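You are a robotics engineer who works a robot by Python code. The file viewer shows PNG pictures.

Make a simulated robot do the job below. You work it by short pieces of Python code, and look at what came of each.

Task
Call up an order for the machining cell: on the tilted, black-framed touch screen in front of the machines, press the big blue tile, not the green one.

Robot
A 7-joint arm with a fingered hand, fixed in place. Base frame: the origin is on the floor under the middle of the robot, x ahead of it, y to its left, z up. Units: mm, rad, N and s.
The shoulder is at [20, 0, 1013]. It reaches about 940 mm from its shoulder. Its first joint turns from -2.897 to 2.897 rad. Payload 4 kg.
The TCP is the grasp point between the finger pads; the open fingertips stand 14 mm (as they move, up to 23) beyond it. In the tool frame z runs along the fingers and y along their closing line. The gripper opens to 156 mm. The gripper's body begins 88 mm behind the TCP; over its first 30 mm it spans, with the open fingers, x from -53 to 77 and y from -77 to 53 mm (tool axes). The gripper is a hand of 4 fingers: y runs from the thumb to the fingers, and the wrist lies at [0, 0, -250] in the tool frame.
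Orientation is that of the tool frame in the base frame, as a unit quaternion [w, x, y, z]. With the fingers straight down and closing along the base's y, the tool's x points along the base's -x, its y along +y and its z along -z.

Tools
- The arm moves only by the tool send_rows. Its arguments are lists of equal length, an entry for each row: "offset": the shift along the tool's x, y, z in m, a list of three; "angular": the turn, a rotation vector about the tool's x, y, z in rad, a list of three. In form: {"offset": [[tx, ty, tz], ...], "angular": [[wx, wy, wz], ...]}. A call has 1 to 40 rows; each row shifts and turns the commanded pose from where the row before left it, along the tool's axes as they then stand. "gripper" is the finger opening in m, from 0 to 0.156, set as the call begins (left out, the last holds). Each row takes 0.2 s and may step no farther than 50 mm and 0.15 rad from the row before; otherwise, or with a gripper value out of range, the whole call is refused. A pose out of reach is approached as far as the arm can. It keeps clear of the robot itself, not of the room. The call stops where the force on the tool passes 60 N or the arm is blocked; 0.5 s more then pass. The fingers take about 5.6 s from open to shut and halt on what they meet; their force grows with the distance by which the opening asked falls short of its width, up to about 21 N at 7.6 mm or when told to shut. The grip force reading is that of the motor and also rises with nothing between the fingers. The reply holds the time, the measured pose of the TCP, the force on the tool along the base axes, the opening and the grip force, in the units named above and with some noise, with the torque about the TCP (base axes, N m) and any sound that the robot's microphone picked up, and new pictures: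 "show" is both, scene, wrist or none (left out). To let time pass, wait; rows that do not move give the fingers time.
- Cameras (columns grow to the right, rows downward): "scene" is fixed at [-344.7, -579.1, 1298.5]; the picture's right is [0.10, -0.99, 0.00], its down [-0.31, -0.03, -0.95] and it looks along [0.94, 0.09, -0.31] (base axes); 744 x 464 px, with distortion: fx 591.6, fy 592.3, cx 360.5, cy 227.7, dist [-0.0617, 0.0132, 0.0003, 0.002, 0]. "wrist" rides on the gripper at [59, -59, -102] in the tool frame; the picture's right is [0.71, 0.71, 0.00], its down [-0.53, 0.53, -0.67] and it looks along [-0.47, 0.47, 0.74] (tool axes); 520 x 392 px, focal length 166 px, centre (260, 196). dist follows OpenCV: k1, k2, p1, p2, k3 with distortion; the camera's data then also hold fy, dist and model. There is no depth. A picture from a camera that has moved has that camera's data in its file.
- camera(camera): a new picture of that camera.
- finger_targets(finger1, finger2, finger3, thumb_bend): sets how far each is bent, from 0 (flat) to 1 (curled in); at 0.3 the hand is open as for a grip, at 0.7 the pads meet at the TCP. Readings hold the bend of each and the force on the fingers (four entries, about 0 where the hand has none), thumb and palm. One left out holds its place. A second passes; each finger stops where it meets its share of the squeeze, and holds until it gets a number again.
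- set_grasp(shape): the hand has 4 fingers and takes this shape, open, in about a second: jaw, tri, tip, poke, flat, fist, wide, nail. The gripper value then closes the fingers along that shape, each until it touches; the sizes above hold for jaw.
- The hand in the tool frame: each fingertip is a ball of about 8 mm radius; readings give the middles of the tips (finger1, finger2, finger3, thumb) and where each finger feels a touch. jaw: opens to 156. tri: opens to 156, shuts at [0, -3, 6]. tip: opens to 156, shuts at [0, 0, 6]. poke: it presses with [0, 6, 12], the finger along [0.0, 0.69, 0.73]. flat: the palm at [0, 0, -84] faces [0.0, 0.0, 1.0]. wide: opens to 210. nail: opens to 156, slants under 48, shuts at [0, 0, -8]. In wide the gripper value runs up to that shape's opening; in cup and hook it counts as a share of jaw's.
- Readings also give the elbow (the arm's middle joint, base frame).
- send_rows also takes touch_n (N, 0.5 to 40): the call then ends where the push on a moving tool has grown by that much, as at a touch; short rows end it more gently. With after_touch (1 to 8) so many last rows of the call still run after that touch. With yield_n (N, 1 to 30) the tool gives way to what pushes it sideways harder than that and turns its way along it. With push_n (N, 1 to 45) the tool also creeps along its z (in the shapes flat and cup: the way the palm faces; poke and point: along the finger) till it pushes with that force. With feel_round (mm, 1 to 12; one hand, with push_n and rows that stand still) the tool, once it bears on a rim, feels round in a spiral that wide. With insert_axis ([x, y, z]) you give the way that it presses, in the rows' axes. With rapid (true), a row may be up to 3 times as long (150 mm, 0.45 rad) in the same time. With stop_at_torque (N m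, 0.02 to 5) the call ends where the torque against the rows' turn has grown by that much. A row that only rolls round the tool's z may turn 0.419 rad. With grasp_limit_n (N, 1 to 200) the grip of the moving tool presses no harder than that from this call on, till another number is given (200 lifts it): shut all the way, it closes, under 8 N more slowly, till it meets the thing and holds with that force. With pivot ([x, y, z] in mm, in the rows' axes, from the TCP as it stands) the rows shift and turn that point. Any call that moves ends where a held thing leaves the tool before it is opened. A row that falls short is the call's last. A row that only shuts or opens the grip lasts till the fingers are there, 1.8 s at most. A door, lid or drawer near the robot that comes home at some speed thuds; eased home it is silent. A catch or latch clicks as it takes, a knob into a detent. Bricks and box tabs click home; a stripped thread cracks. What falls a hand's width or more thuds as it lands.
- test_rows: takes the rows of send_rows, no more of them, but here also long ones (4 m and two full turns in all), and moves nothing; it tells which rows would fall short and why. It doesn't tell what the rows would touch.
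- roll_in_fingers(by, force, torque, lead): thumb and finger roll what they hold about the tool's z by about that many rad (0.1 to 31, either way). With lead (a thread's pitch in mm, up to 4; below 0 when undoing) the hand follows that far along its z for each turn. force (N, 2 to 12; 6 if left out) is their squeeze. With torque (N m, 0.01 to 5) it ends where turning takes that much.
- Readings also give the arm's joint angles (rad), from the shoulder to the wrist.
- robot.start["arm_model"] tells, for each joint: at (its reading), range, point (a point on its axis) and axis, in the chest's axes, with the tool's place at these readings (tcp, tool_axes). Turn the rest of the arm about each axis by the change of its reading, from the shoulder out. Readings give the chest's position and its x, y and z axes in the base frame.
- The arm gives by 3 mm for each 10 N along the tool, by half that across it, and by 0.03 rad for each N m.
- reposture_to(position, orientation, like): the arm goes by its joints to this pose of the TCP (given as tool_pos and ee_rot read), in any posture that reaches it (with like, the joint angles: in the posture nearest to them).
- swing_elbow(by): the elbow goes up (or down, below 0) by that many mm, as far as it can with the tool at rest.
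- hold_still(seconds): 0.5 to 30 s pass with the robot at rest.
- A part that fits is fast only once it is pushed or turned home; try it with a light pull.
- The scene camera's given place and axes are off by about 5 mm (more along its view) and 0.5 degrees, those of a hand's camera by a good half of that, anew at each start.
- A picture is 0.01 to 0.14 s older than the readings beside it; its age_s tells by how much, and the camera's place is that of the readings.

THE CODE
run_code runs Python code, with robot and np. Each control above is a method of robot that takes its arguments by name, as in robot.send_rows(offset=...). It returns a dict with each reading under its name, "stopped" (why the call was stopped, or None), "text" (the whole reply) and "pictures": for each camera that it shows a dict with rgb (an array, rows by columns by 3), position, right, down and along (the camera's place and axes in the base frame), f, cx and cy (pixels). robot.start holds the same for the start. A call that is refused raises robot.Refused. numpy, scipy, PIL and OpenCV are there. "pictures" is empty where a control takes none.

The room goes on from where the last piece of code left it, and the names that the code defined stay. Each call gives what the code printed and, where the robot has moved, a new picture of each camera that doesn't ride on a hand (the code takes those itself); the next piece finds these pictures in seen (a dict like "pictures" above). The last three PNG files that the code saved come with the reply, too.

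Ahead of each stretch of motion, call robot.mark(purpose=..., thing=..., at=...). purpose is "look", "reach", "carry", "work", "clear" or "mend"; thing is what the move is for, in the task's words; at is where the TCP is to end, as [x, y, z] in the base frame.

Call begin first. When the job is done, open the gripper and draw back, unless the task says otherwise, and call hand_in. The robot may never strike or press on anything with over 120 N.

Request:
begin()

```text
The code runs in /workdir/runs/start0.
time_s: 0.0
tool_pos: [269.9, -400.2, 1129.4]
ee_rot: [0.0, 0.0, 1.0, -0.001]
force: [0.2, 0.3, -1.0]
torque: [0.0, -0.04, 0.01]
width: 156.0
grasp_force: 0.1
shape: jaw
bend: [0.3, 0.3, 0.3, 0.3]
finger forces: [0.0, 0.0, 0.1, 0.1, 0.0, 0.0]
fingertips: [[85.9, -0.2, 6.0], [-0.5, 85.0, 5.8], [-85.7, 0.5, 6.7], [0.1, -85.8, 5.9]]
joint angles: [-1.208, -0.684, -1.545, 1.286, 2.435, -1.805, 1.044]
elbow: [-17.1, -206.0, 1267.3]
chest position: [0.8, -0.4, 1013.0]
chest axes: [[1.0, -0.0002, 0.0], [0.0002, 1.0, 0.0], [0.0, 0.0, 1.0]]
at 0 s; pictures: scene
```

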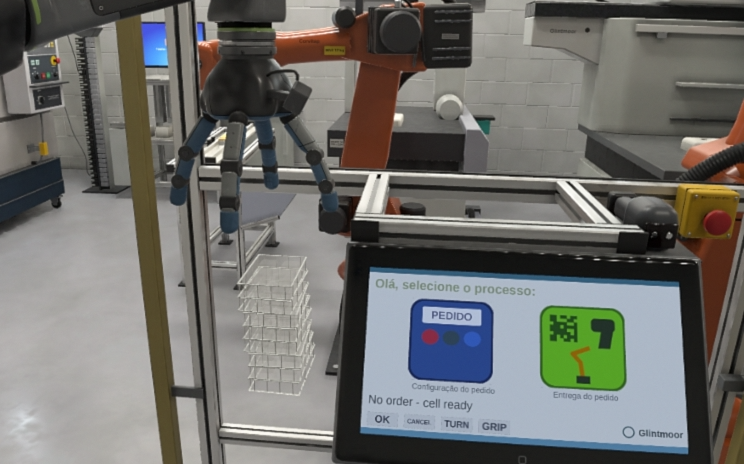

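```python
from PIL import Image
print(robot.start.keys())
print(robot.start['arm_model'])
s=robot.camera(camera='scene'); w=robot.camera(camera='wrist')
print(w['text'])
S0=s['pictures']['scene']; W0=w['pictures']['wrist']
for p in (S0,W0): print({k:v for k,v in p.items() if k!='rgb'})
Image.fromarray(S0['rgb']).resize((1488,928),Image.LANCZOS).save('s0.png')
Image.fromarray(W0['rgb']).resize((1560,1176),Image.LANCZOS).save('w0.png')
```

```text
dict_keys(['stopped', 'text', 'time_s', 'tool_pos', 'ee_rot', 'force', 'torque', 'width', 'grasp_force', 'shape', 'bend', 'finger forces', 'fingertips', 'joint angles', 'elbow', 'chest position', 'chest axes', 'pictures', 'arm_model'])
{'at': [-1.20724, -0.68434, -1.54514, 1.28578, 2.43404, -1.80537, 1.04423], 'range': [[-2.86234, 2.86234], [-1.46608, 2.05949], [-2.56563, 2.56563], [0.03491, 2.56563], [-2.86234, 2.86234], [-2.00713, 0.95993], [-3.00197, 3.00197]], 'point': [[20.0, 0.0, -164.7], [20.0, 0.0, 0.0], [-2.0, -57.7, 75.7], [-18.1, -205.0, 253.0], [61.9, -279.6, 307.7], [270.1, -400.9, 365.5], [270.1, -401.0, 295.5]], 'axis': [[0.0, 0.0, -1.0], [-0.9346, 0.3556, 0.0], [-0.2248, -0.5908, 0.7749], [0.2515, 0.7331, 0.6319], [0.8402, -0.4895, 0.2334], [-0.5034, -0.864, 0.0], [0.0009, -0.0006, -1.0]], 'slides': [False, False, False, False, False, False, False], 'tcp': [270.3, -401.1, 115.2], 'tool_axes': [[-1.0, 0.001, -0.0009], [0.001, 1.0, -0.0006], [0.0009, -0.0006, -1.0]]}
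taken
{'position': array([-344.7, -579.1, 1298.5]), 'right': array([ 0.1  , -0.995,  0.   ]), 'down': array([-0.3119, -0.0313, -0.9496]), 'along': array([ 0.9449,  0.0949, -0.3134]), 'f': 591.6, 'cx': 360.5, 'cy': 227.7, 'fy': 592.3, 'dist': array([-0.0617,  0.0132,  0.0003,  0.002 ,  0.    ]), 'model': 'radial', 'age_s': 0.068}
{'position': array([ 212.3, -461. , 1229.9]), 'right': array([-0.7069,  0.7073, -0.0013]), 'down': array([0.5251, 0.5259, 0.6691]), 'along': array([ 0.474 ,  0.4722, -0.7432]), 'f': 166.3, 'cx': 260.0, 'cy': 196.0, 'age_s': 0.046}
at 0 s; pictures: s0.png, w0.png
```

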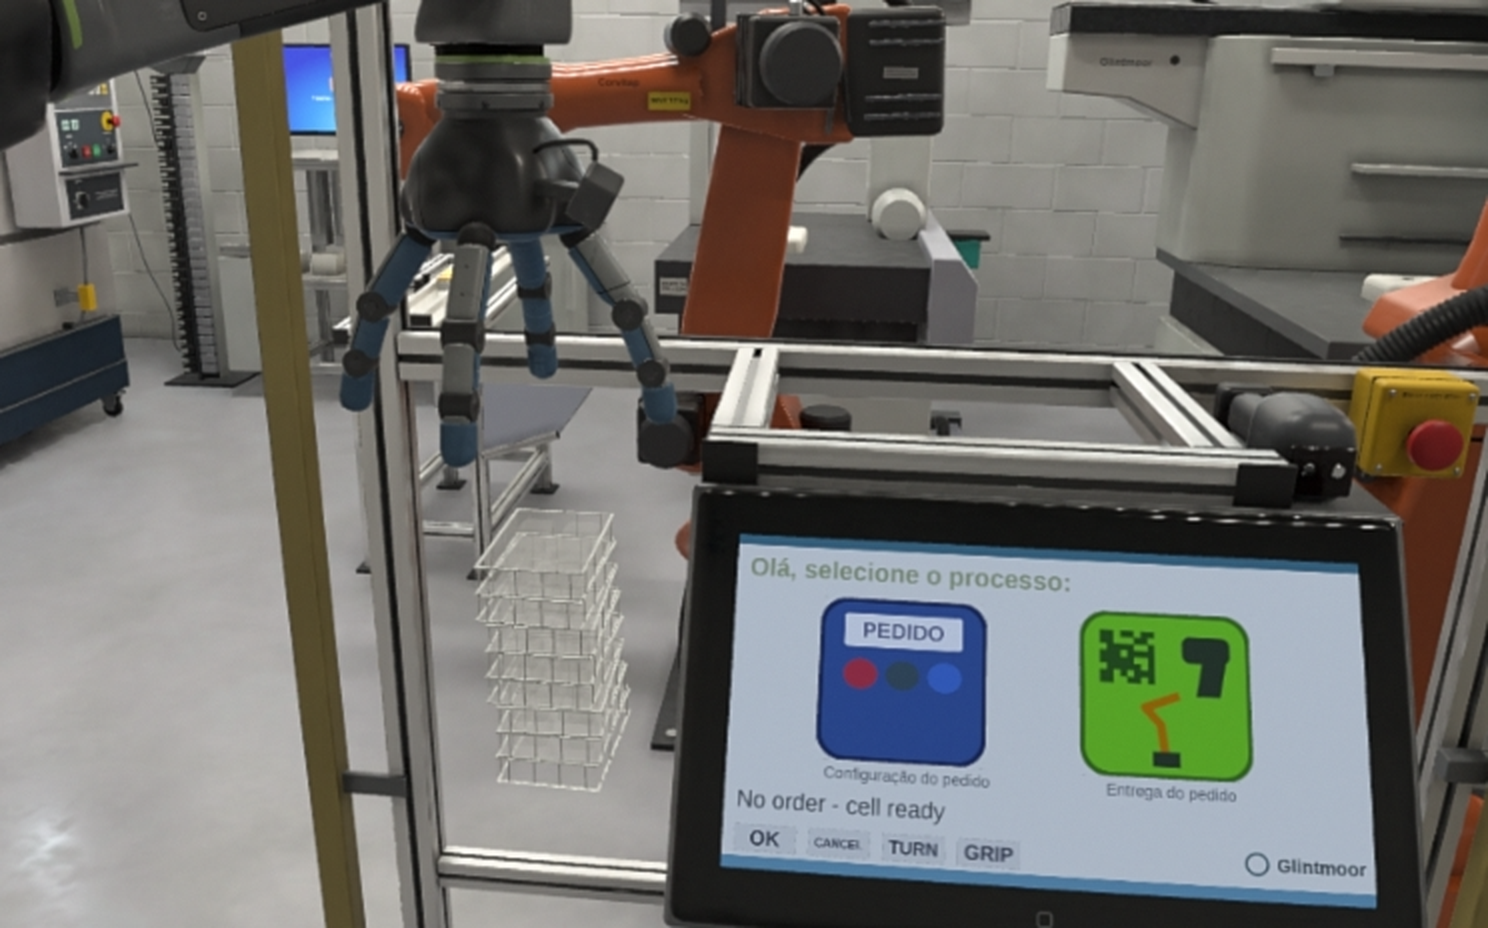

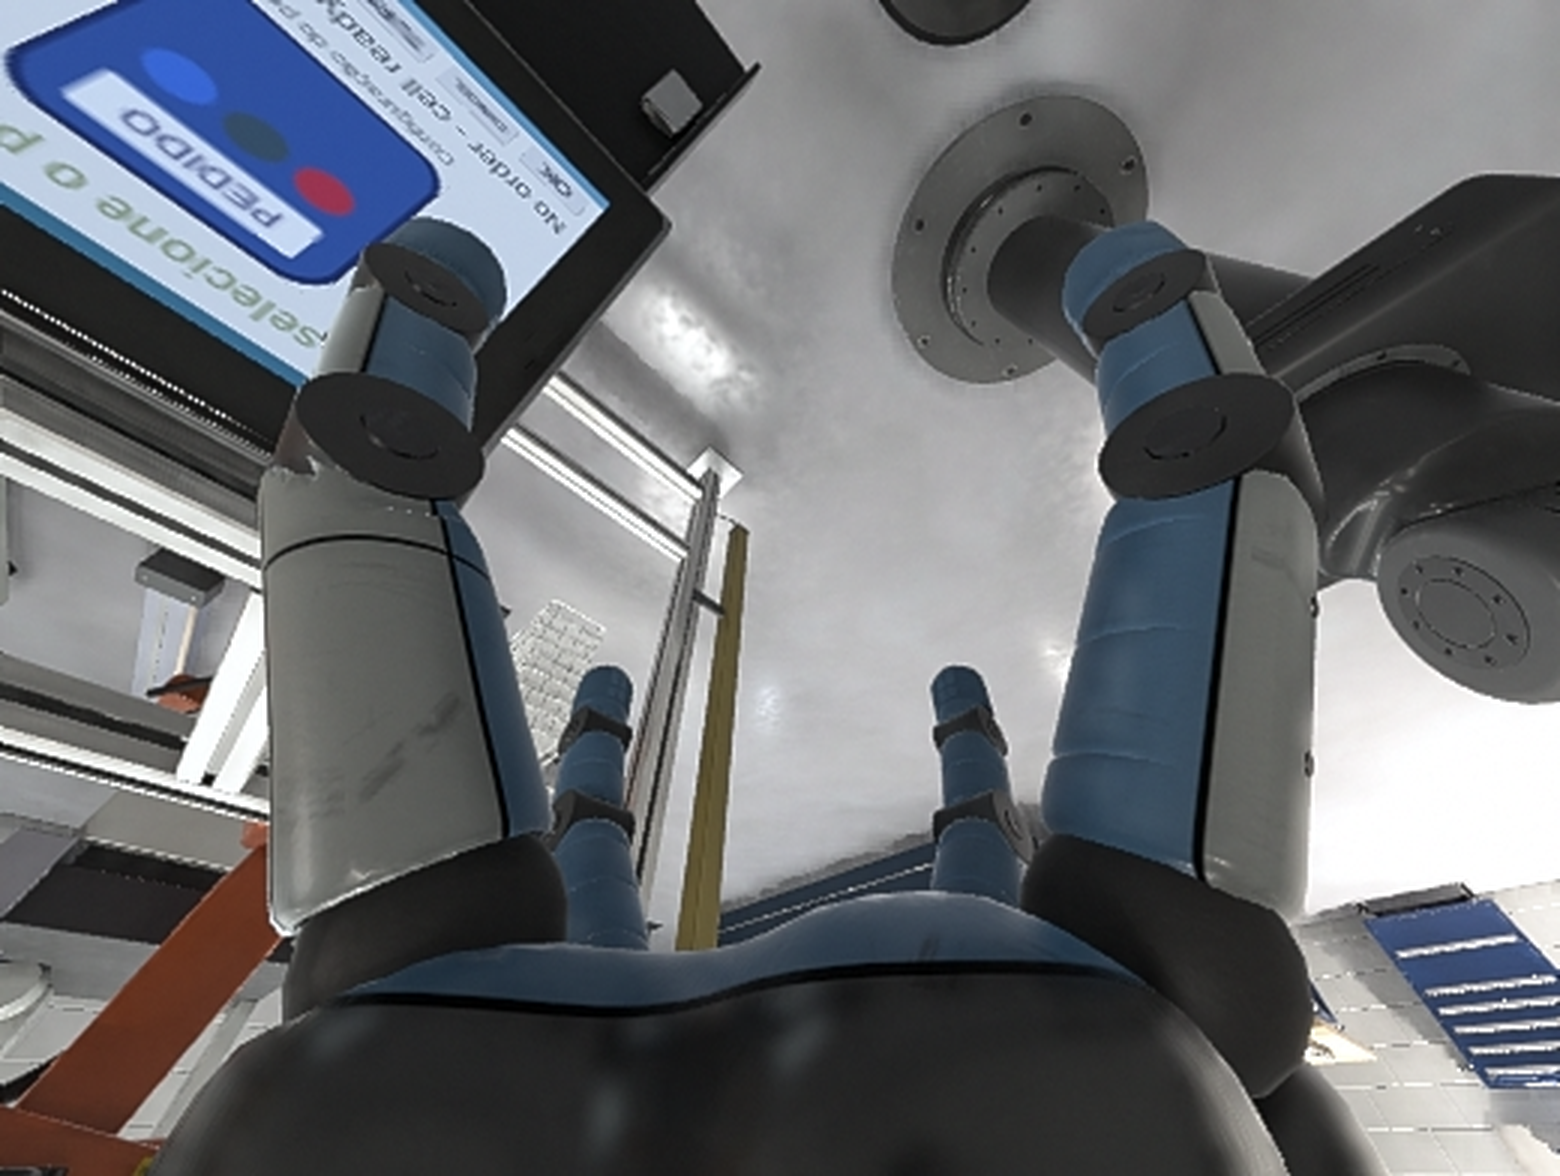

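```python
import cv2
np.set_printoptions(precision=3,suppress=True)
def ray(p,uv):
    K=np.array([[p['f'],0,p['cx']],[0,p.get('fy',p['f']),p['cy']],[0,0,1]])
    xy=cv2.undistortPoints(np.array([[uv]],float),K,np.array(p.get('dist',np.zeros(5)),float))[0,0]
    d=xy[0]*np.array(p['right'])+xy[1]*np.array(p['down'])+np.array(p['along'])
    return np.array(p['position'],float),d/np.linalg.norm(d)
def tri(rs):
    A=np.zeros((3,3));b=np.zeros(3)
    for o,d in rs:
        M=np.eye(3)-np.outer(d,d);A+=M;b+=M@o
    X=np.linalg.solve(A,b)
    return X,[np.linalg.norm(np.cross(X-o,d)) for o,d in rs]
def us(u,v,k): return ((u+.5)/k-.5,(v+.5)/k-.5)
F={'red':((860,673),(325,192)),'green':((902,676),(254,138)),'blue':((944,678),(179,77)),
'BL':((720,866),(609,204)),'labTL':((846,613),(298,259)),'labBL':((844,646),(323,235)),'labTR':((963,619),(61,95)),'labBR':((962,652),(104,69)),'OK':((764,838),(553,181))}
P={}
for k,(a,b) in F.items():
    X,e=tri([ray(S0,us(*a,2)),ray(W0,us(*b,3))]);P[k]=X;print(k,X,np.array(e))
A=np.array(list(P.values()));c=A.mean(0);U,Sv,Vt=np.linalg.svd(A-c);print(Sv,Vt[2])
# orientation from the screen's rectangle
C=[(740,534),(1358,564),(1377,908),(720,866)]
r=[ray(S0,us(*q,2))[1] for q in C]
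h=np.cross(np.cross(r[0],r[1]),np.cross(r[3],r[2]));h/=np.linalg.norm(h)
v=np.cross(np.cross(r[0],r[3]),np.cross(r[1],r[2]));v/=np.linalg.norm(v)
n=np.cross(h,v);n/=np.linalg.norm(n);print(h,v,h@v,n)
Image.fromarray(S0['rgb'][230:464,320:744]).resize((1696,936),Image.LANCZOS).save('s0c.png')
```

```text
red [ 388.367 -606.168  904.676] [5.774 5.774]
green [ 388.881 -635.264  904.402] [6.472 6.472]
blue [ 387.831 -663.363  905.009] [6.245 6.245]
BL [ 320.018 -517.163  788.479] [6.206 6.206]
labTL [ 408.718 -594.057  939.106] [4.281 4.281]
labBL [ 400.383 -595.052  918.989] [6.255 6.255]
labTR [ 409.566 -675.193  939.63 ] [5.728 5.728]
labBR [ 398.188 -675.585  920.741] [6.741 6.741]
OK [ 330.771 -546.54   806.18 ] [6.904 6.904]
[229.268  76.376   2.615] [ 0.855 -0.013 -0.518]
[-0.006  1.     0.016] [-0.538  0.01  -0.843] -0.00028715144287851807 [-0.843 -0.014  0.537]
at 0 s; pictures: s0c.png
```

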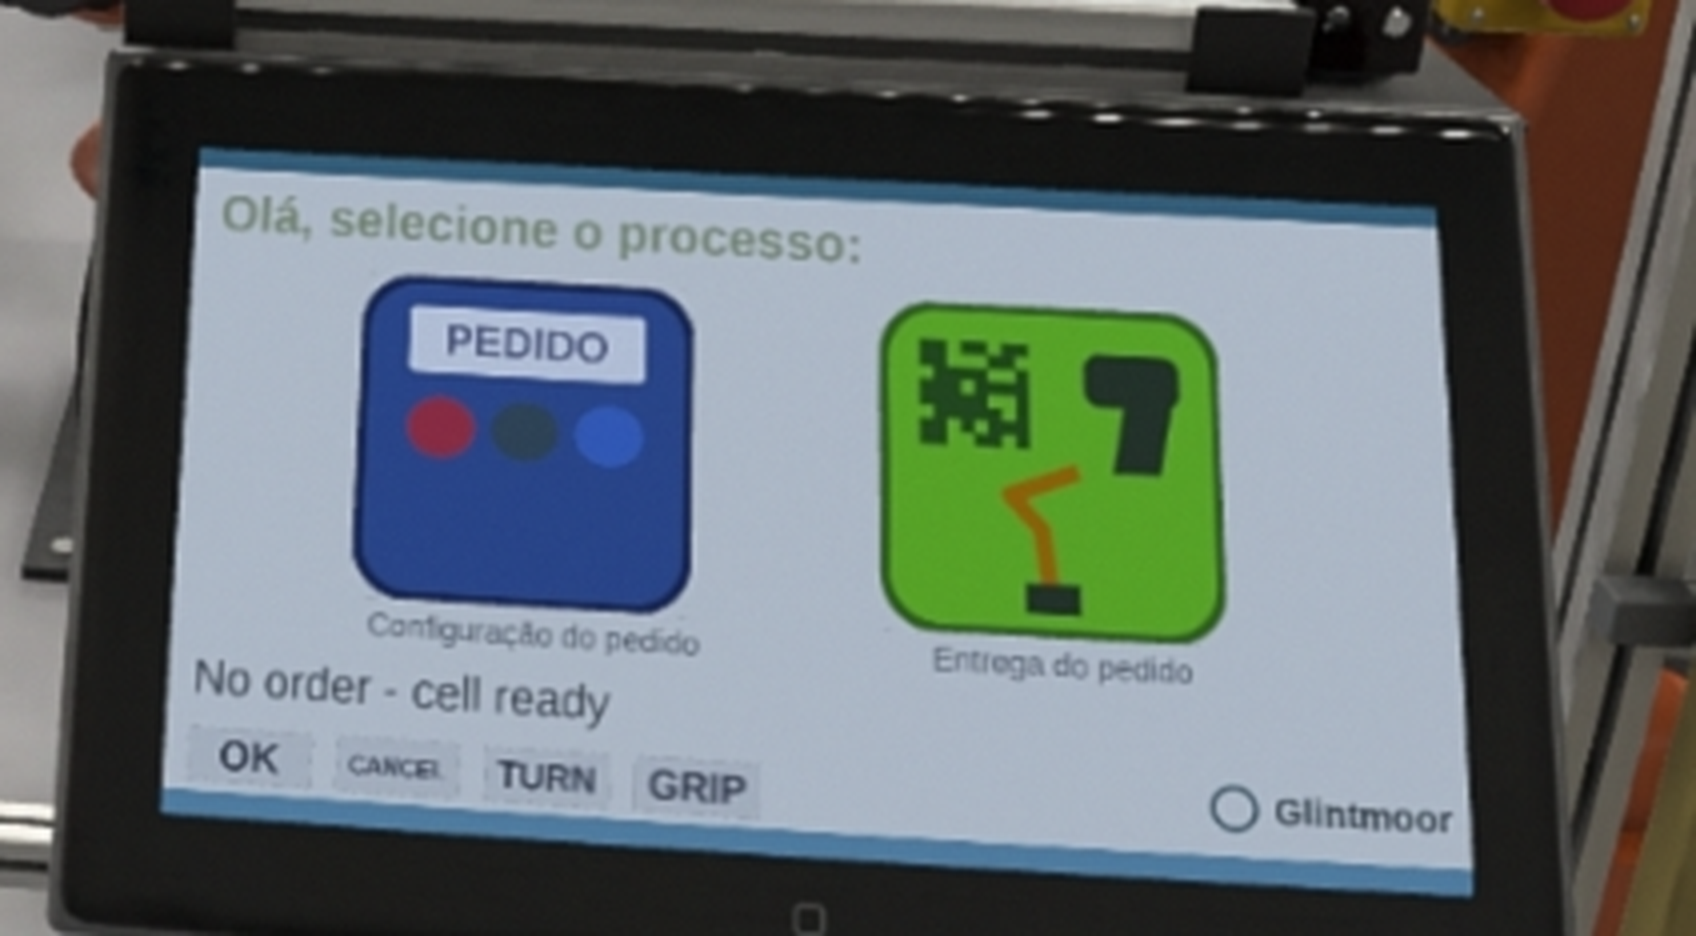

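```python
n=np.array([-0.847,-0.005,0.531]);n/=np.linalg.norm(n)
def onplane(p,uv,c=c,n=n):
    o,d=ray(p,uv);return o+d*((c-o)@n)/(d@n)
for q in [(697,487),(1400,520),(668,922),(902,682),(902,676),(820,680),(986,686),(904,601),(901,763)]:
    print(q,onplane(S0,us(*q,2)))
T=P['green']+ (onplane(S0,us(902,682,2))-onplane(S0,us(902,676,2)))
print('T',T)
robot.mark(purpose='reach',thing='big blue tile on the touch screen',at=(T+n*55).tolist())
r=robot.set_grasp(shape='poke');print(r['text'])
w=robot.camera(camera='wrist');s=robot.camera(camera='scene')
Image.fromarray(w['pictures']['wrist']['rgb']).resize((1040,784),Image.LANCZOS).save('w1.png')
Image.fromarray(s['pictures']['scene']['rgb'][0:260,130:390]).resize((1040,1040),Image.LANCZOS).save('s1.png')
```

```text
(697, 487) [ 454.228 -481.066 1009.293]
(1400, 520) [ 453.021 -972.853 1002.736]
(668, 922) [ 295.854 -478.508  756.694]
(902, 682) [ 384.902 -630.312  897.305]
(902, 676) [ 387.064 -630.233  900.754]
(820, 680) [ 383.983 -574.179  896.368]
(986, 686) [ 385.09  -687.322  897.068]
(904, 601) [ 414.512 -630.638  944.532]
(901, 763) [ 356.116 -630.721  851.385]
T [ 386.719 -635.343  900.953]
time_s: 1.6
tool_pos: [270.0, -400.2, 1129.4]
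ee_rot: [0.0, 0.0, 1.0, -0.001]
force: [-0.3, -0.5, -0.4]
torque: [0.01, 0.01, 0.01]
width: 0.1
grasp_force: 0.0
shape: poke
bend: [0.76, 0.76, 0.77, 0.92]
finger forces: [0.0, 0.1, 0.0, 0.1, 0.1, 0.0]
fingertips: [[20.0, 0.0, -28.0], [0.5, 21.8, -28.4], [-20.8, 0.0, -31.2], [0.4, 0.5, 6.9]]
joint angles: [-1.208, -0.684, -1.545, 1.286, 2.435, -1.805, 1.044]
elbow: [-17.1, -206.0, 1267.3]
chest position: [0.8, -0.4, 1013.0]
chest axes: [[1.0, 0.0, 0.0], [0.0, 1.0, 0.0], [0.0, 0.0, 1.0]]
at 2 s; pictures: scene, w1.png, s1.png
```

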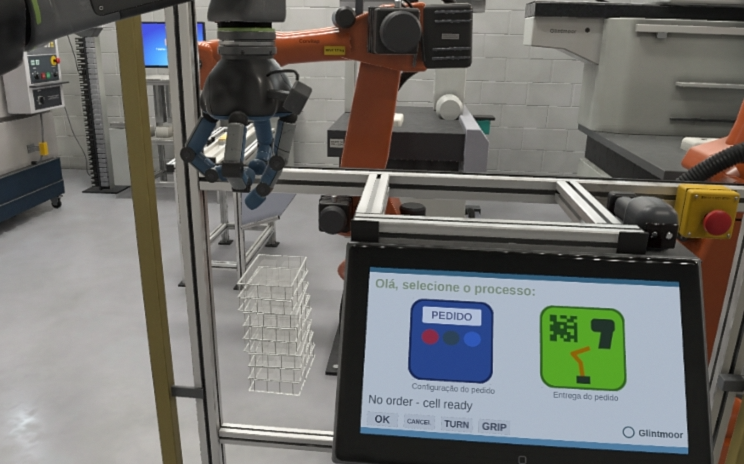

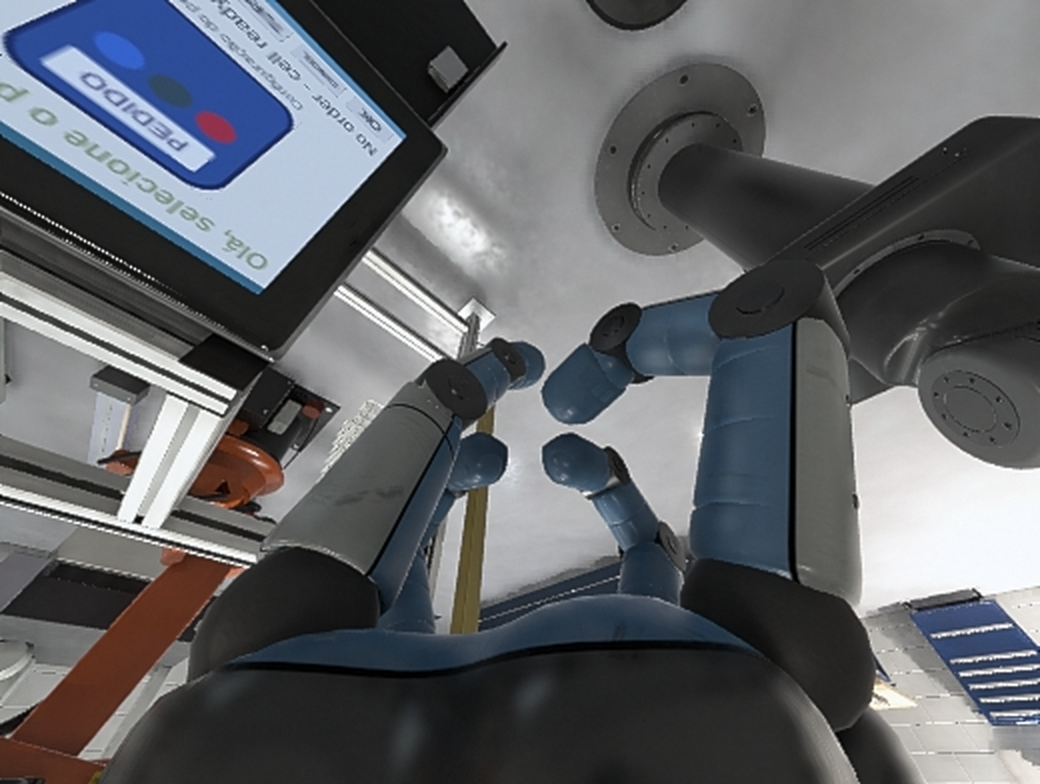

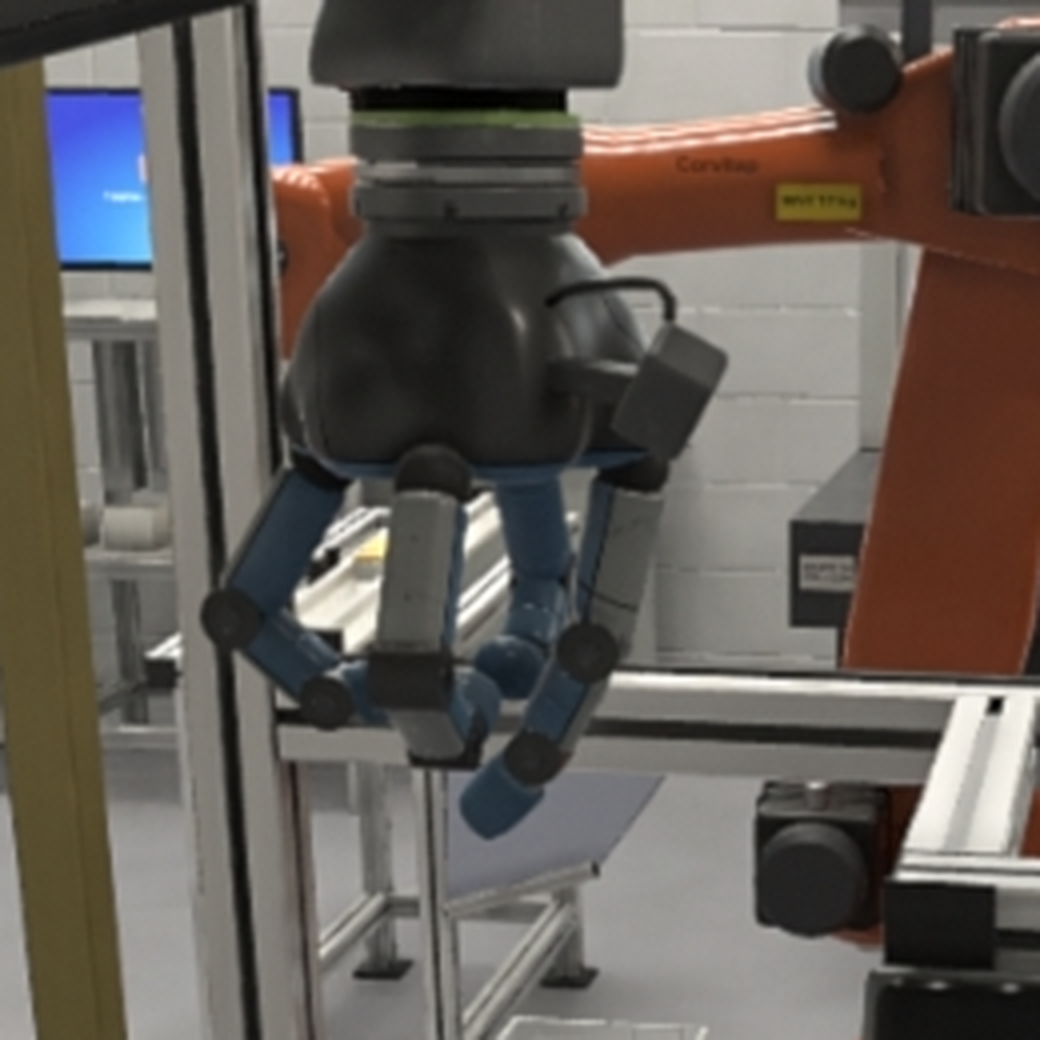

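```python
from scipy.spatial.transform import Rotation as Rot, Slerp
W1=w['pictures']['wrist']
print('TL',tri([ray(S0,us(740,534,2)),ray(W1,us(259,294,2))]))
def pose(r):
    q=r['ee_rot'];return np.array(r['tool_pos'],float),Rot.from_quat([q[1],q[2],q[3],q[0]])
def rows(p0,R0,poses):
    off=[];ang=[]
    for p,R in poses:
        off.append((R0.inv().apply(p-p0)/1000).tolist());ang.append((R0.inv()*R).as_rotvec().tolist());p0,R0=p,R
    return dict(offset=off,angular=ang)
p0,R0=pose(r)
a=np.radians(10);dt=np.array([0,np.sin(a),np.cos(a)])
d0=R0.apply(dt);ax=np.cross(d0,-n);R1=Rot.from_rotvec(ax/np.linalg.norm(ax)*np.arccos(d0@-n))*R0
tip=np.array([0.4,0.5,6.9])
Tt=np.array([385.,-634,898.])
p1=Tt+n*(8+35)-R1.apply(tip)
print(p1,R1.as_matrix())
N=13;t=np.arange(1,N+1)/N;sm=3*t**2-2*t**3
sl=Slerp([0,1],Rot.concatenate([R0,R1]))
path=[(p0+(p1-p0)*u+n*25*np.sin(np.pi*u),sl(u)) for u in sm]
reach=rows(p0,R0,path)
print(np.linalg.norm(reach['offset'],axis=1),np.linalg.norm(reach['angular'],axis=1))
print(robot.test_rows(**rows(p0,R0,path+[(p1-n*55,R1)]))['text'])
```

```text
TL (array([ 437.719, -518.486,  983.754]), [np.float64(5.370550042605807), np.float64(5.370550042605635)])
[ 342.983 -633.586  924.893] [[-0.529  0.194  0.826]
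 [ 0.098  0.981 -0.168]
 [-0.843 -0.008 -0.538]]
[0.005 0.013 0.02  0.026 0.031 0.034 0.037 0.038 0.036 0.032 0.026 0.017
 0.006] [0.017 0.048 0.073 0.092 0.106 0.115 0.117 0.115 0.106 0.092 0.073 0.048
 0.017]
every row is in reach
fingertips at the last pose, as now bent (base frame): [[356.0, -627.0, 892.0], [370.0, -606.0, 910.0], [375.0, -631.0, 929.0], [395.0, -634.0, 891.0]]
at 2 s; pictures: scene
```

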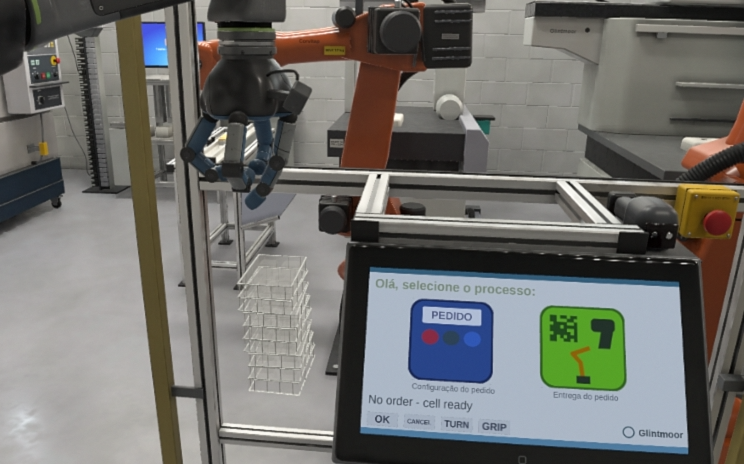

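```python
robot.mark(purpose='reach',thing='big blue tile on the touch screen',at=p1.tolist())
r=robot.send_rows(**reach,show='both');print(r['text'])
W2=r['pictures']['wrist'];print({k:v for k,v in W2.items() if k!='rgb'})
Image.fromarray(W2['rgb']).resize((1560,1176),Image.LANCZOS).save('w2.png')
```

```text
time_s: 4.8
tool_pos: [342.5, -636.2, 922.6]
ee_rot: [0.476, 0.085, 0.874, -0.05]
force: [-1.0, -0.4, -1.2]
torque: [-0.02, 0.03, 0.01]
width: 0.1
grasp_force: 0.1
shape: poke
bend: [0.77, 0.76, 0.77, 0.9]
finger forces: [0.0, 0.1, 0.0, 0.1, 0.0, 0.0]
fingertips: [[22.5, 0.6, -31.3], [-0.1, 23.0, -31.1], [-23.2, 0.1, -31.9], [-0.5, 0.4, 5.1]]
joint angles: [-1.103, -1.443, -1.614, 1.239, 2.423, -0.803, 0.665]
elbow: [-91.0, -305.9, 1051.7]
joints allow a turn about the tool's z of: [2.443, -3.665]
chest position: [0.8, -0.4, 1013.0]
chest axes: [[1.0, 0.0, 0.0], [0.0, 1.0, 0.0], [0.0, 0.0, 1.0]]
{'position': array([ 215. , -669.8,  927.3]), 'right': array([-0.236,  0.764, -0.6  ]), 'down': array([-0.167,  0.577,  0.8  ]), 'along': array([ 0.957,  0.289, -0.009]), 'f': 166.3, 'cx': 260.0, 'cy': 196.0, 'age_s': 0.03}
at 5 s; pictures: scene, w2.png
```

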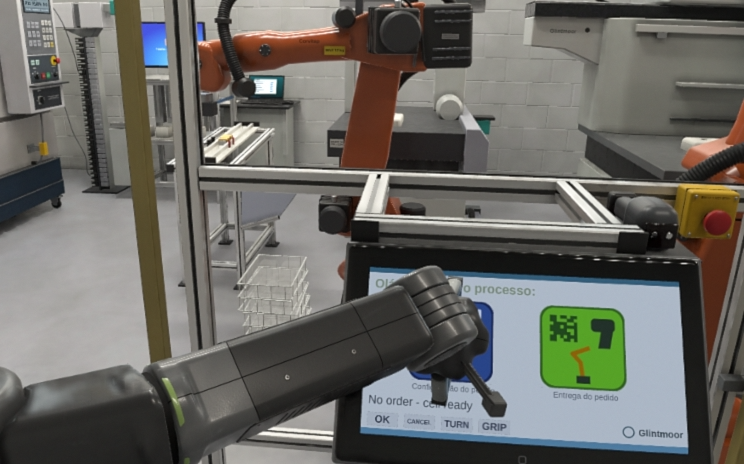

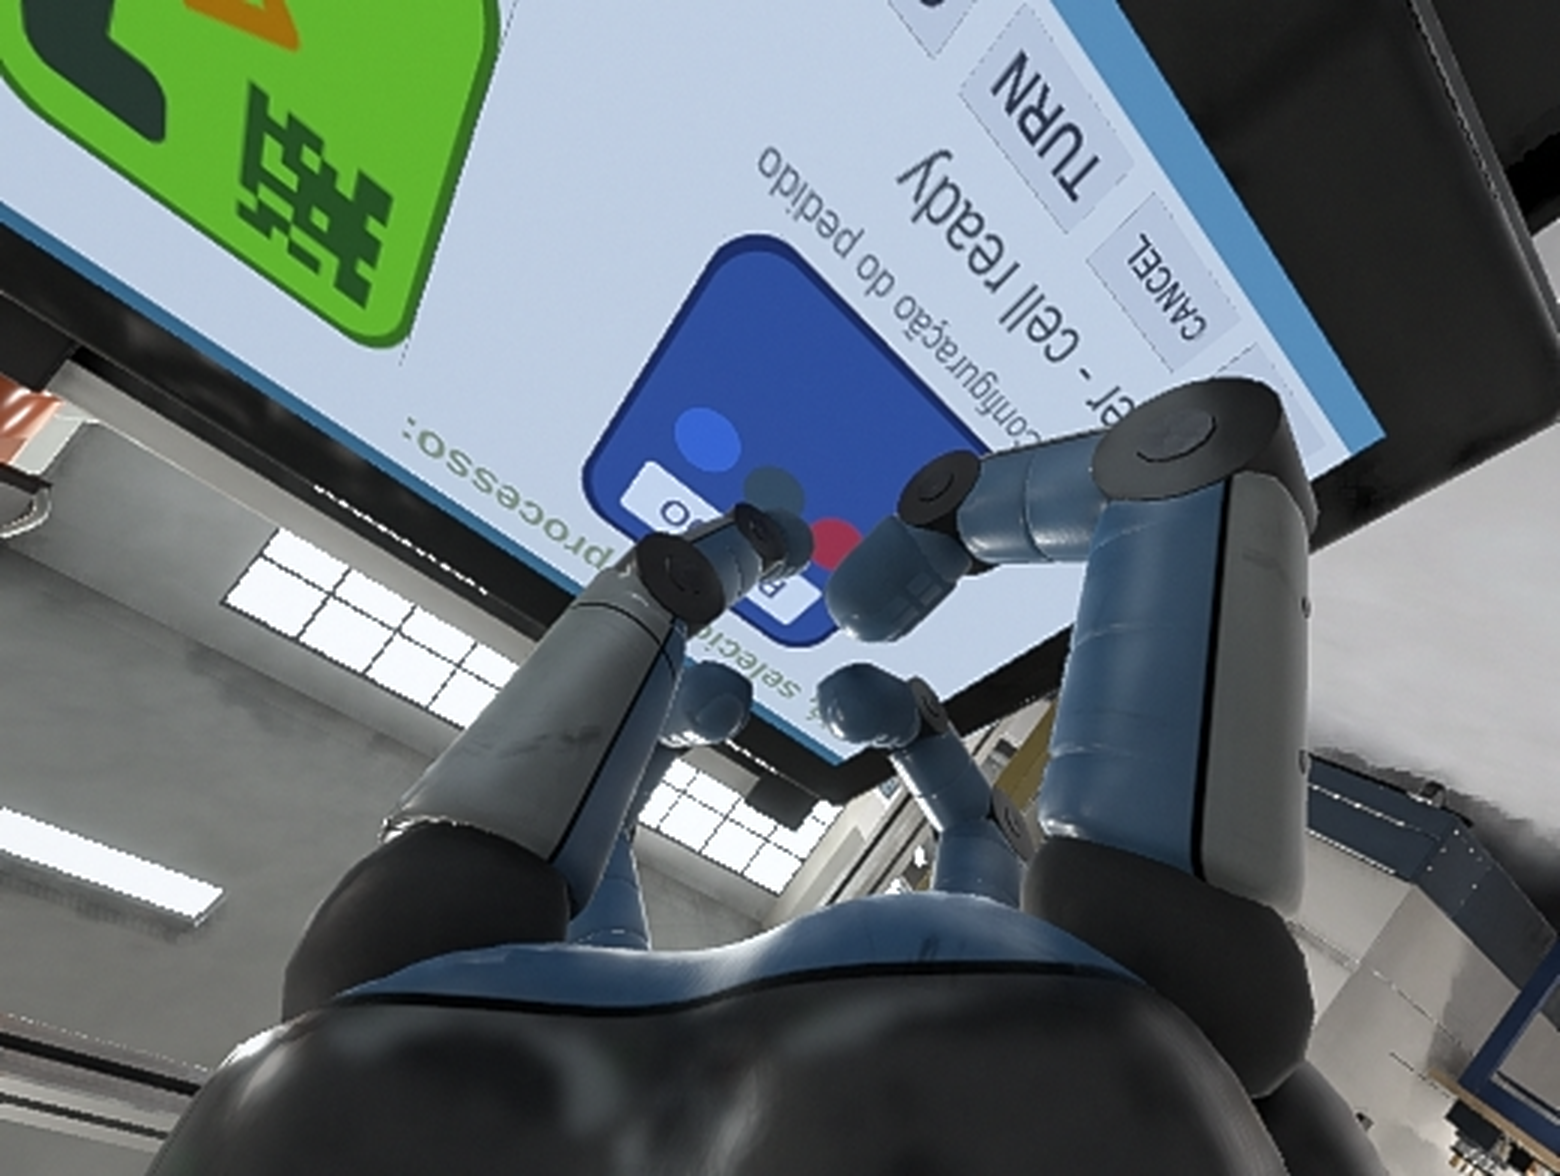

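```python
G={'red':((325,192),(836,545)),'green':((254,138),(774,495)),'blue':((179,77),(707,439)),'BL':((609,204),(1386,436)),'labTR':((61,95),(619,500)),'labBR':((104,69),(651,459))}
Q={}
for k,(a_,b_) in G.items():
    X,e=tri([ray(W0,us(*a_,3)),ray(W2,us(*b_,3))]);Q[k]=X;print(k,X,np.array(e),(X-Tt)@n)
X,e=tri([ray(W1,us(259,294,2)),ray(W2,us(836,765,3))]);print('TL',X,e,(X-Tt)@n)
pc,Rc=pose(r);tp=pc+Rc.apply(r['fingertips'][3]);gap=(tp-Q['green'])@n-8;print(tp,gap,tp-n*(gap+8)-Q['green'])
```

```text
red [ 391.841 -611.472  901.42 ] [2.268 2.268] -4.091838322141003
green [ 392.905 -641.297  901.592] [2.37 2.37] -4.7527307710402695
blue [ 393.021 -670.874  900.996] [1.863 1.863] -5.020632885803792
BL [ 319.877 -522.42   787.877] [2.218 2.218] -3.8752070492787096
labTR [ 415.533 -682.691  936.323] [1.534 1.534] -5.270086469970357
labBR [ 403.543 -682.502  917.913] [2.5 2.5] -4.8910723629769475
TL [ 441.24  -522.282  981.923] [np.float64(2.0967744553670675), np.float64(2.0967744553668743)] -3.631899213117868
[ 347.044 -636.717  920.254] 40.74506456624332 [-4.561  4.824 -7.23 ]
at 5 s; pictures: none, as the robot has not moved
```

```python
d=R1.inv().apply(-n)
steps=[5]*6+[3,3]+[1.6]*10+[-8,-14,-14]
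robot.mark(purpose='work',thing='big blue tile on the touch screen',at=(pc-n*gap).tolist())
r=robot.send_rows(offset=[(d*x/1000).tolist() for x in steps],angular=[[0,0,0]]*len(steps),touch_n=3,after_touch=3,show='both');print(r['text'])
Image.fromarray(r['pictures']['wrist']['rgb']).rotate(180).resize((1560,1176),Image.LANCZOS).save('w3.png')
```

```text
time_s: 8.7
tool_pos: [341.6, -633.2, 922.5]
ee_rot: [0.476, 0.086, 0.874, -0.051]
force: [-0.3, 0.0, -0.2]
torque: [0.0, -0.01, -0.01]
width: 0.1
grasp_force: 0.1
shape: poke
bend: [0.77, 0.76, 0.77, 0.91]
finger forces: [0.0, 0.1, 0.0, 0.0, 0.0, 0.0]
fingertips: [[22.5, 0.6, -31.3], [-0.1, 23.0, -31.1], [-23.2, 0.1, -31.9], [-0.5, 0.1, 7.4]]
joint angles: [-1.103, -1.445, -1.613, 1.248, 2.414, -0.798, 0.674]
elbow: [-92.9, -305.0, 1055.7]
joints allow a turn about the tool's z of: [2.443, -3.665]
a touch in row 12; it went on from row 19
chest position: [0.8, -0.4, 1013.0]
chest axes: [[1.0, 0.0, 0.0], [0.0, 1.0, 0.0], [0.0, 0.0, 1.0]]
heard: click
at 9 s; pictures: scene, w3.png
```

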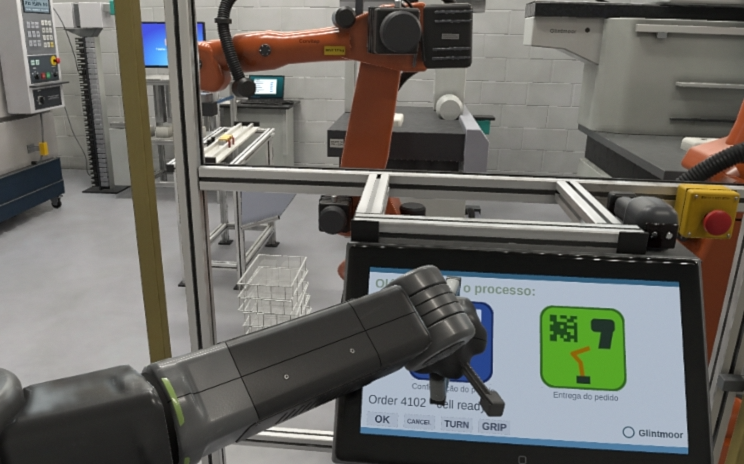

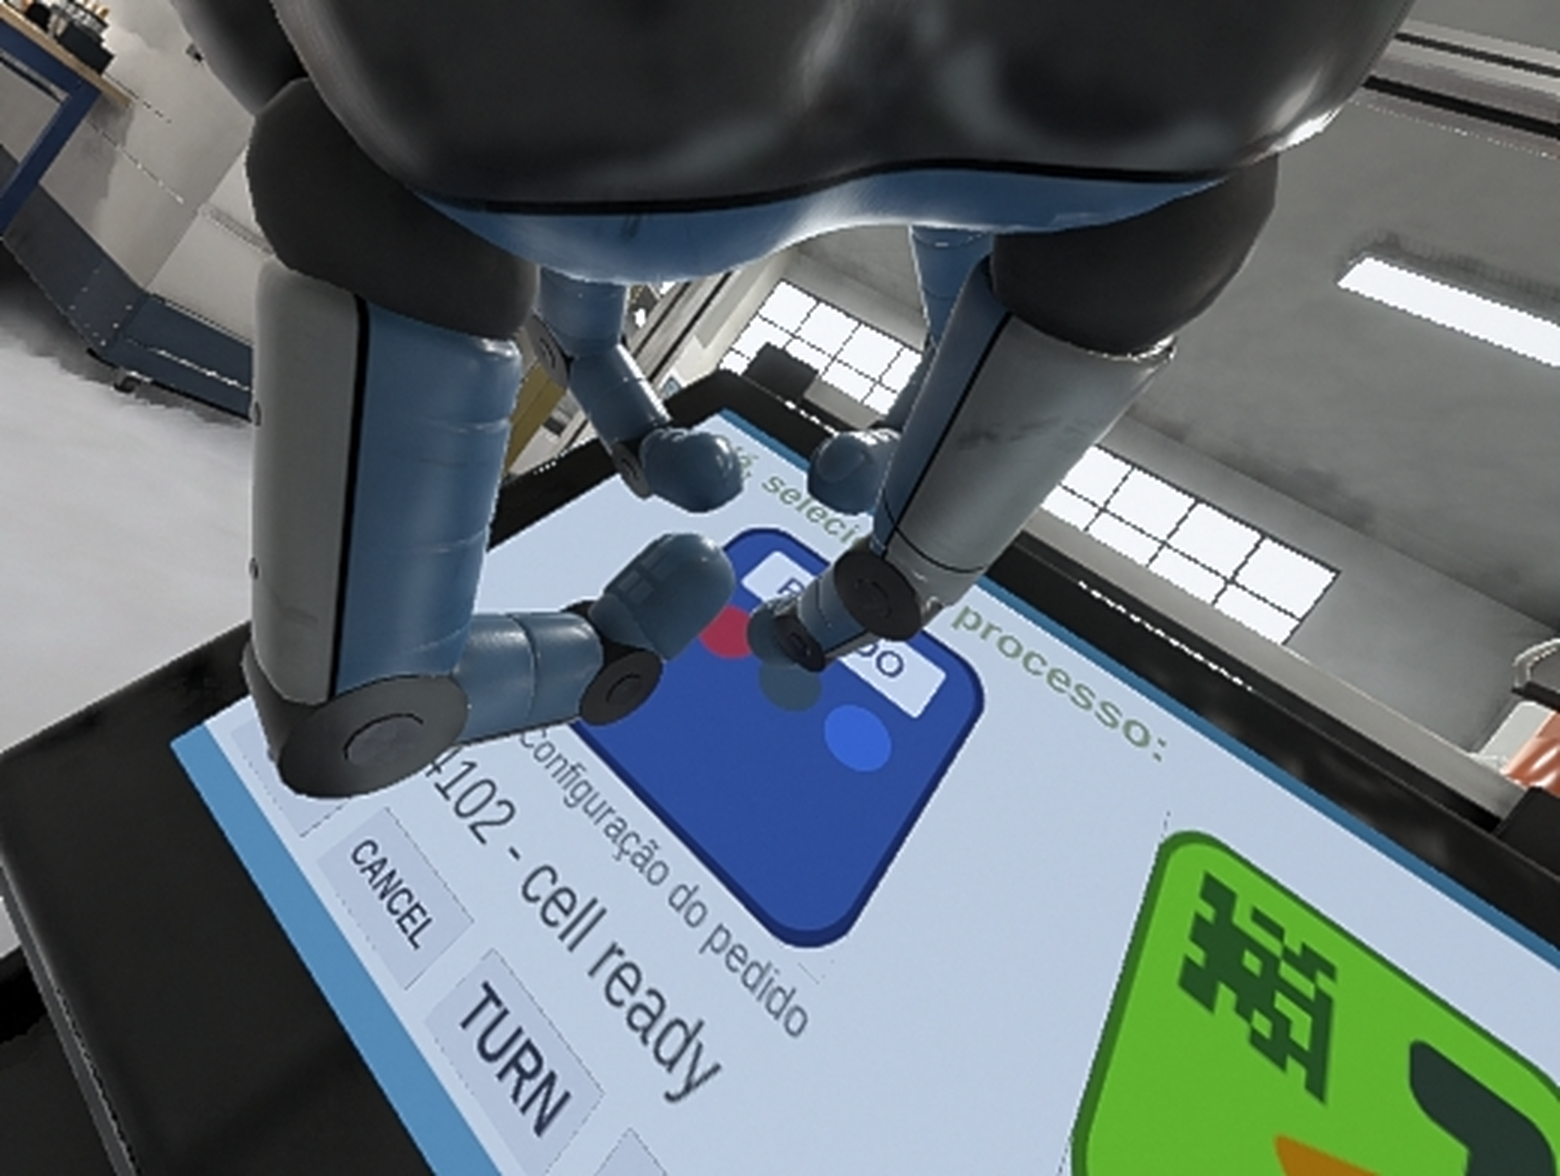

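```python
pc,Rc=pose(r)
pe=pc+n*130+np.array([0,30,30])
N=7;t=np.arange(1,N+1)/N;sm=3*t**2-2*t**3
back=rows(pc,Rc,[(pc+(pe-pc)*u,Rc) for u in sm])
tt=robot.test_rows(**back)['text'];print(tt)
if 'every row is in reach' in tt:
    robot.mark(purpose='clear',thing='touch screen',at=pe.tolist())
    r=robot.send_rows(**back,gripper=0.156,show='both');print(r['text'])
    Image.fromarray(r['pictures']['wrist']['rgb']).rotate(180).resize((1040,784),Image.LANCZOS).save('w4.png')
```

```text
every row is in reach
fingertips at the last pose, as now bent (base frame): [[195.0, -597.0, 1020.0], [211.0, -577.0, 1039.0], [219.0, -602.0, 1058.0], [239.0, -606.0, 1018.0]]
time_s: 10.6
tool_pos: [233.1, -605.0, 1021.1]
ee_rot: [0.479, 0.083, 0.872, -0.049]
force: [-0.4, 0.7, -0.1]
torque: [0.02, 0.06, 0.02]
width: 0.1
grasp_force: 0.0
shape: poke
bend: [0.77, 0.76, 0.77, 0.91]
finger forces: [0.0, 0.0, 0.1, 0.0, 0.1, 0.0]
fingertips: [[22.5, 0.6, -31.3], [-0.1, 23.0, -31.1], [-23.2, 0.1, -31.9], [-0.5, 0.1, 7.4]]
joint angles: [-0.827, -1.319, -1.482, 1.375, 2.534, -0.974, 0.661]
elbow: [-165.5, -255.5, 1098.6]
joints allow a turn about the tool's z of: [2.443, -3.665]
chest position: [0.8, -0.4, 1013.0]
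chest axes: [[1.0, 0.0, 0.0], [0.0, 1.0, 0.0], [0.0, 0.0, 1.0]]
at 11 s; pictures: scene, w4.png
```

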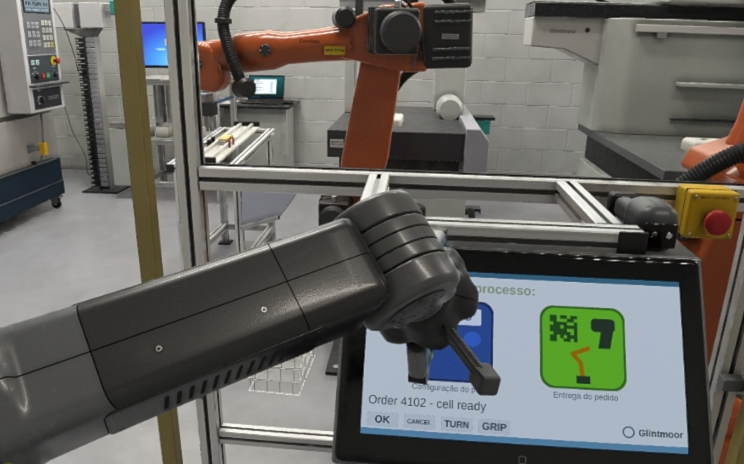

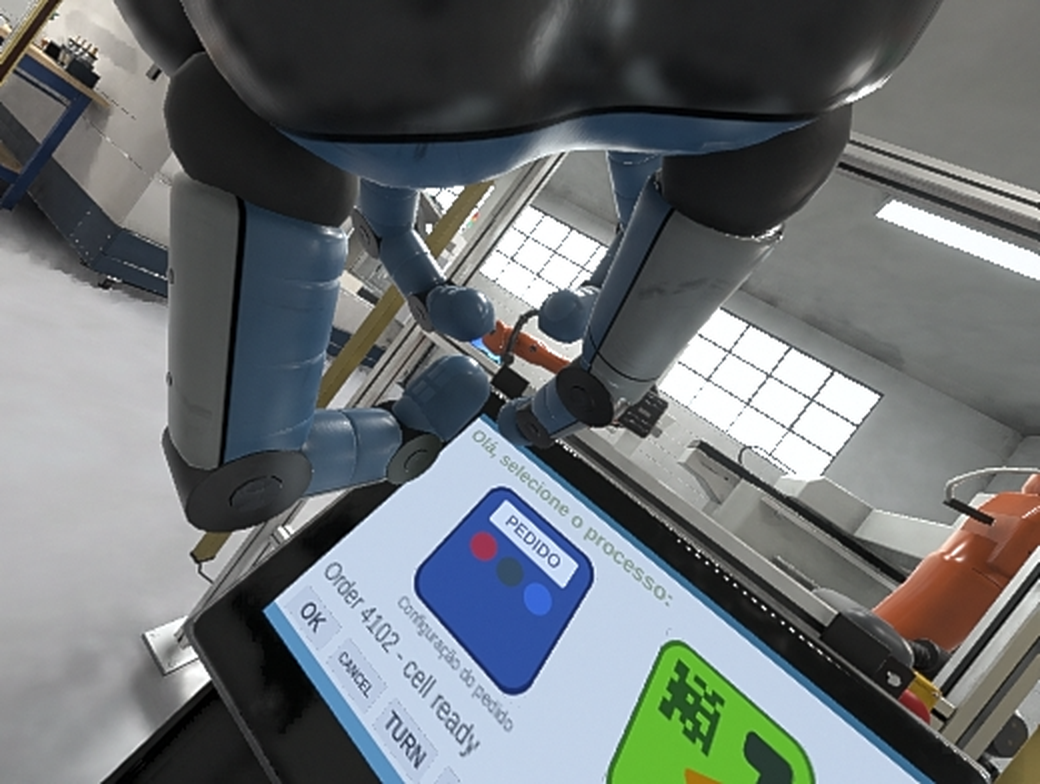

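```python
robot.mark(purpose='clear',thing='touch screen',at=list(map(float,r['tool_pos'])))
r=robot.set_grasp(shape='jaw');print(r['text'])
```

```text
time_s: 11.5
tool_pos: [233.1, -605.3, 1020.6]
ee_rot: [0.48, 0.083, 0.872, -0.05]
force: [-0.2, -0.5, -0.8]
torque: [-0.01, 0.0, -0.02]
width: 149.1
grasp_force: 0.0
shape: jaw
bend: [0.32, 0.32, 0.31, 0.32]
finger forces: [0.0, 0.1, 0.0, 0.1, 0.0, 0.0]
fingertips: [[82.3, 0.4, 6.9], [-0.2, 83.9, 6.8], [-83.1, 0.5, 6.9], [0.0, -85.7, 7.4]]
joint angles: [-0.827, -1.319, -1.482, 1.374, 2.536, -0.974, 0.661]
elbow: [-167.4, -258.3, 1096.0]
chest position: [0.8, -0.4, 1013.0]
chest axes: [[1.0, 0.0, 0.0], [0.0, 1.0, 0.0], [0.0, 0.0, 1.0]]
at 12 s; pictures: scene
```

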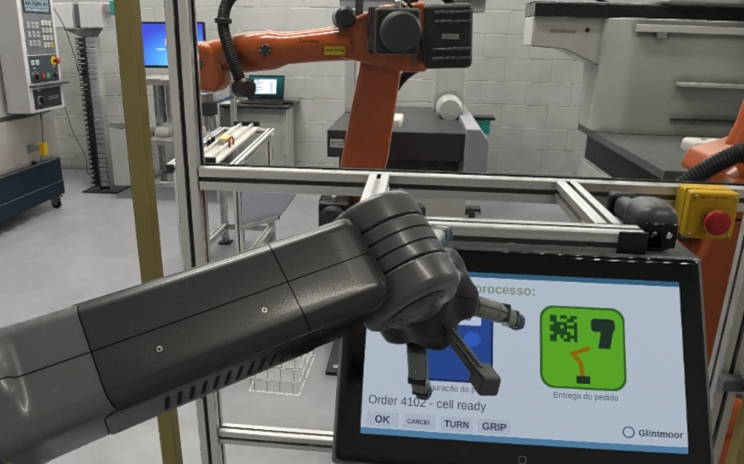

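Request:
hand_in()

```text
Handed in.
```

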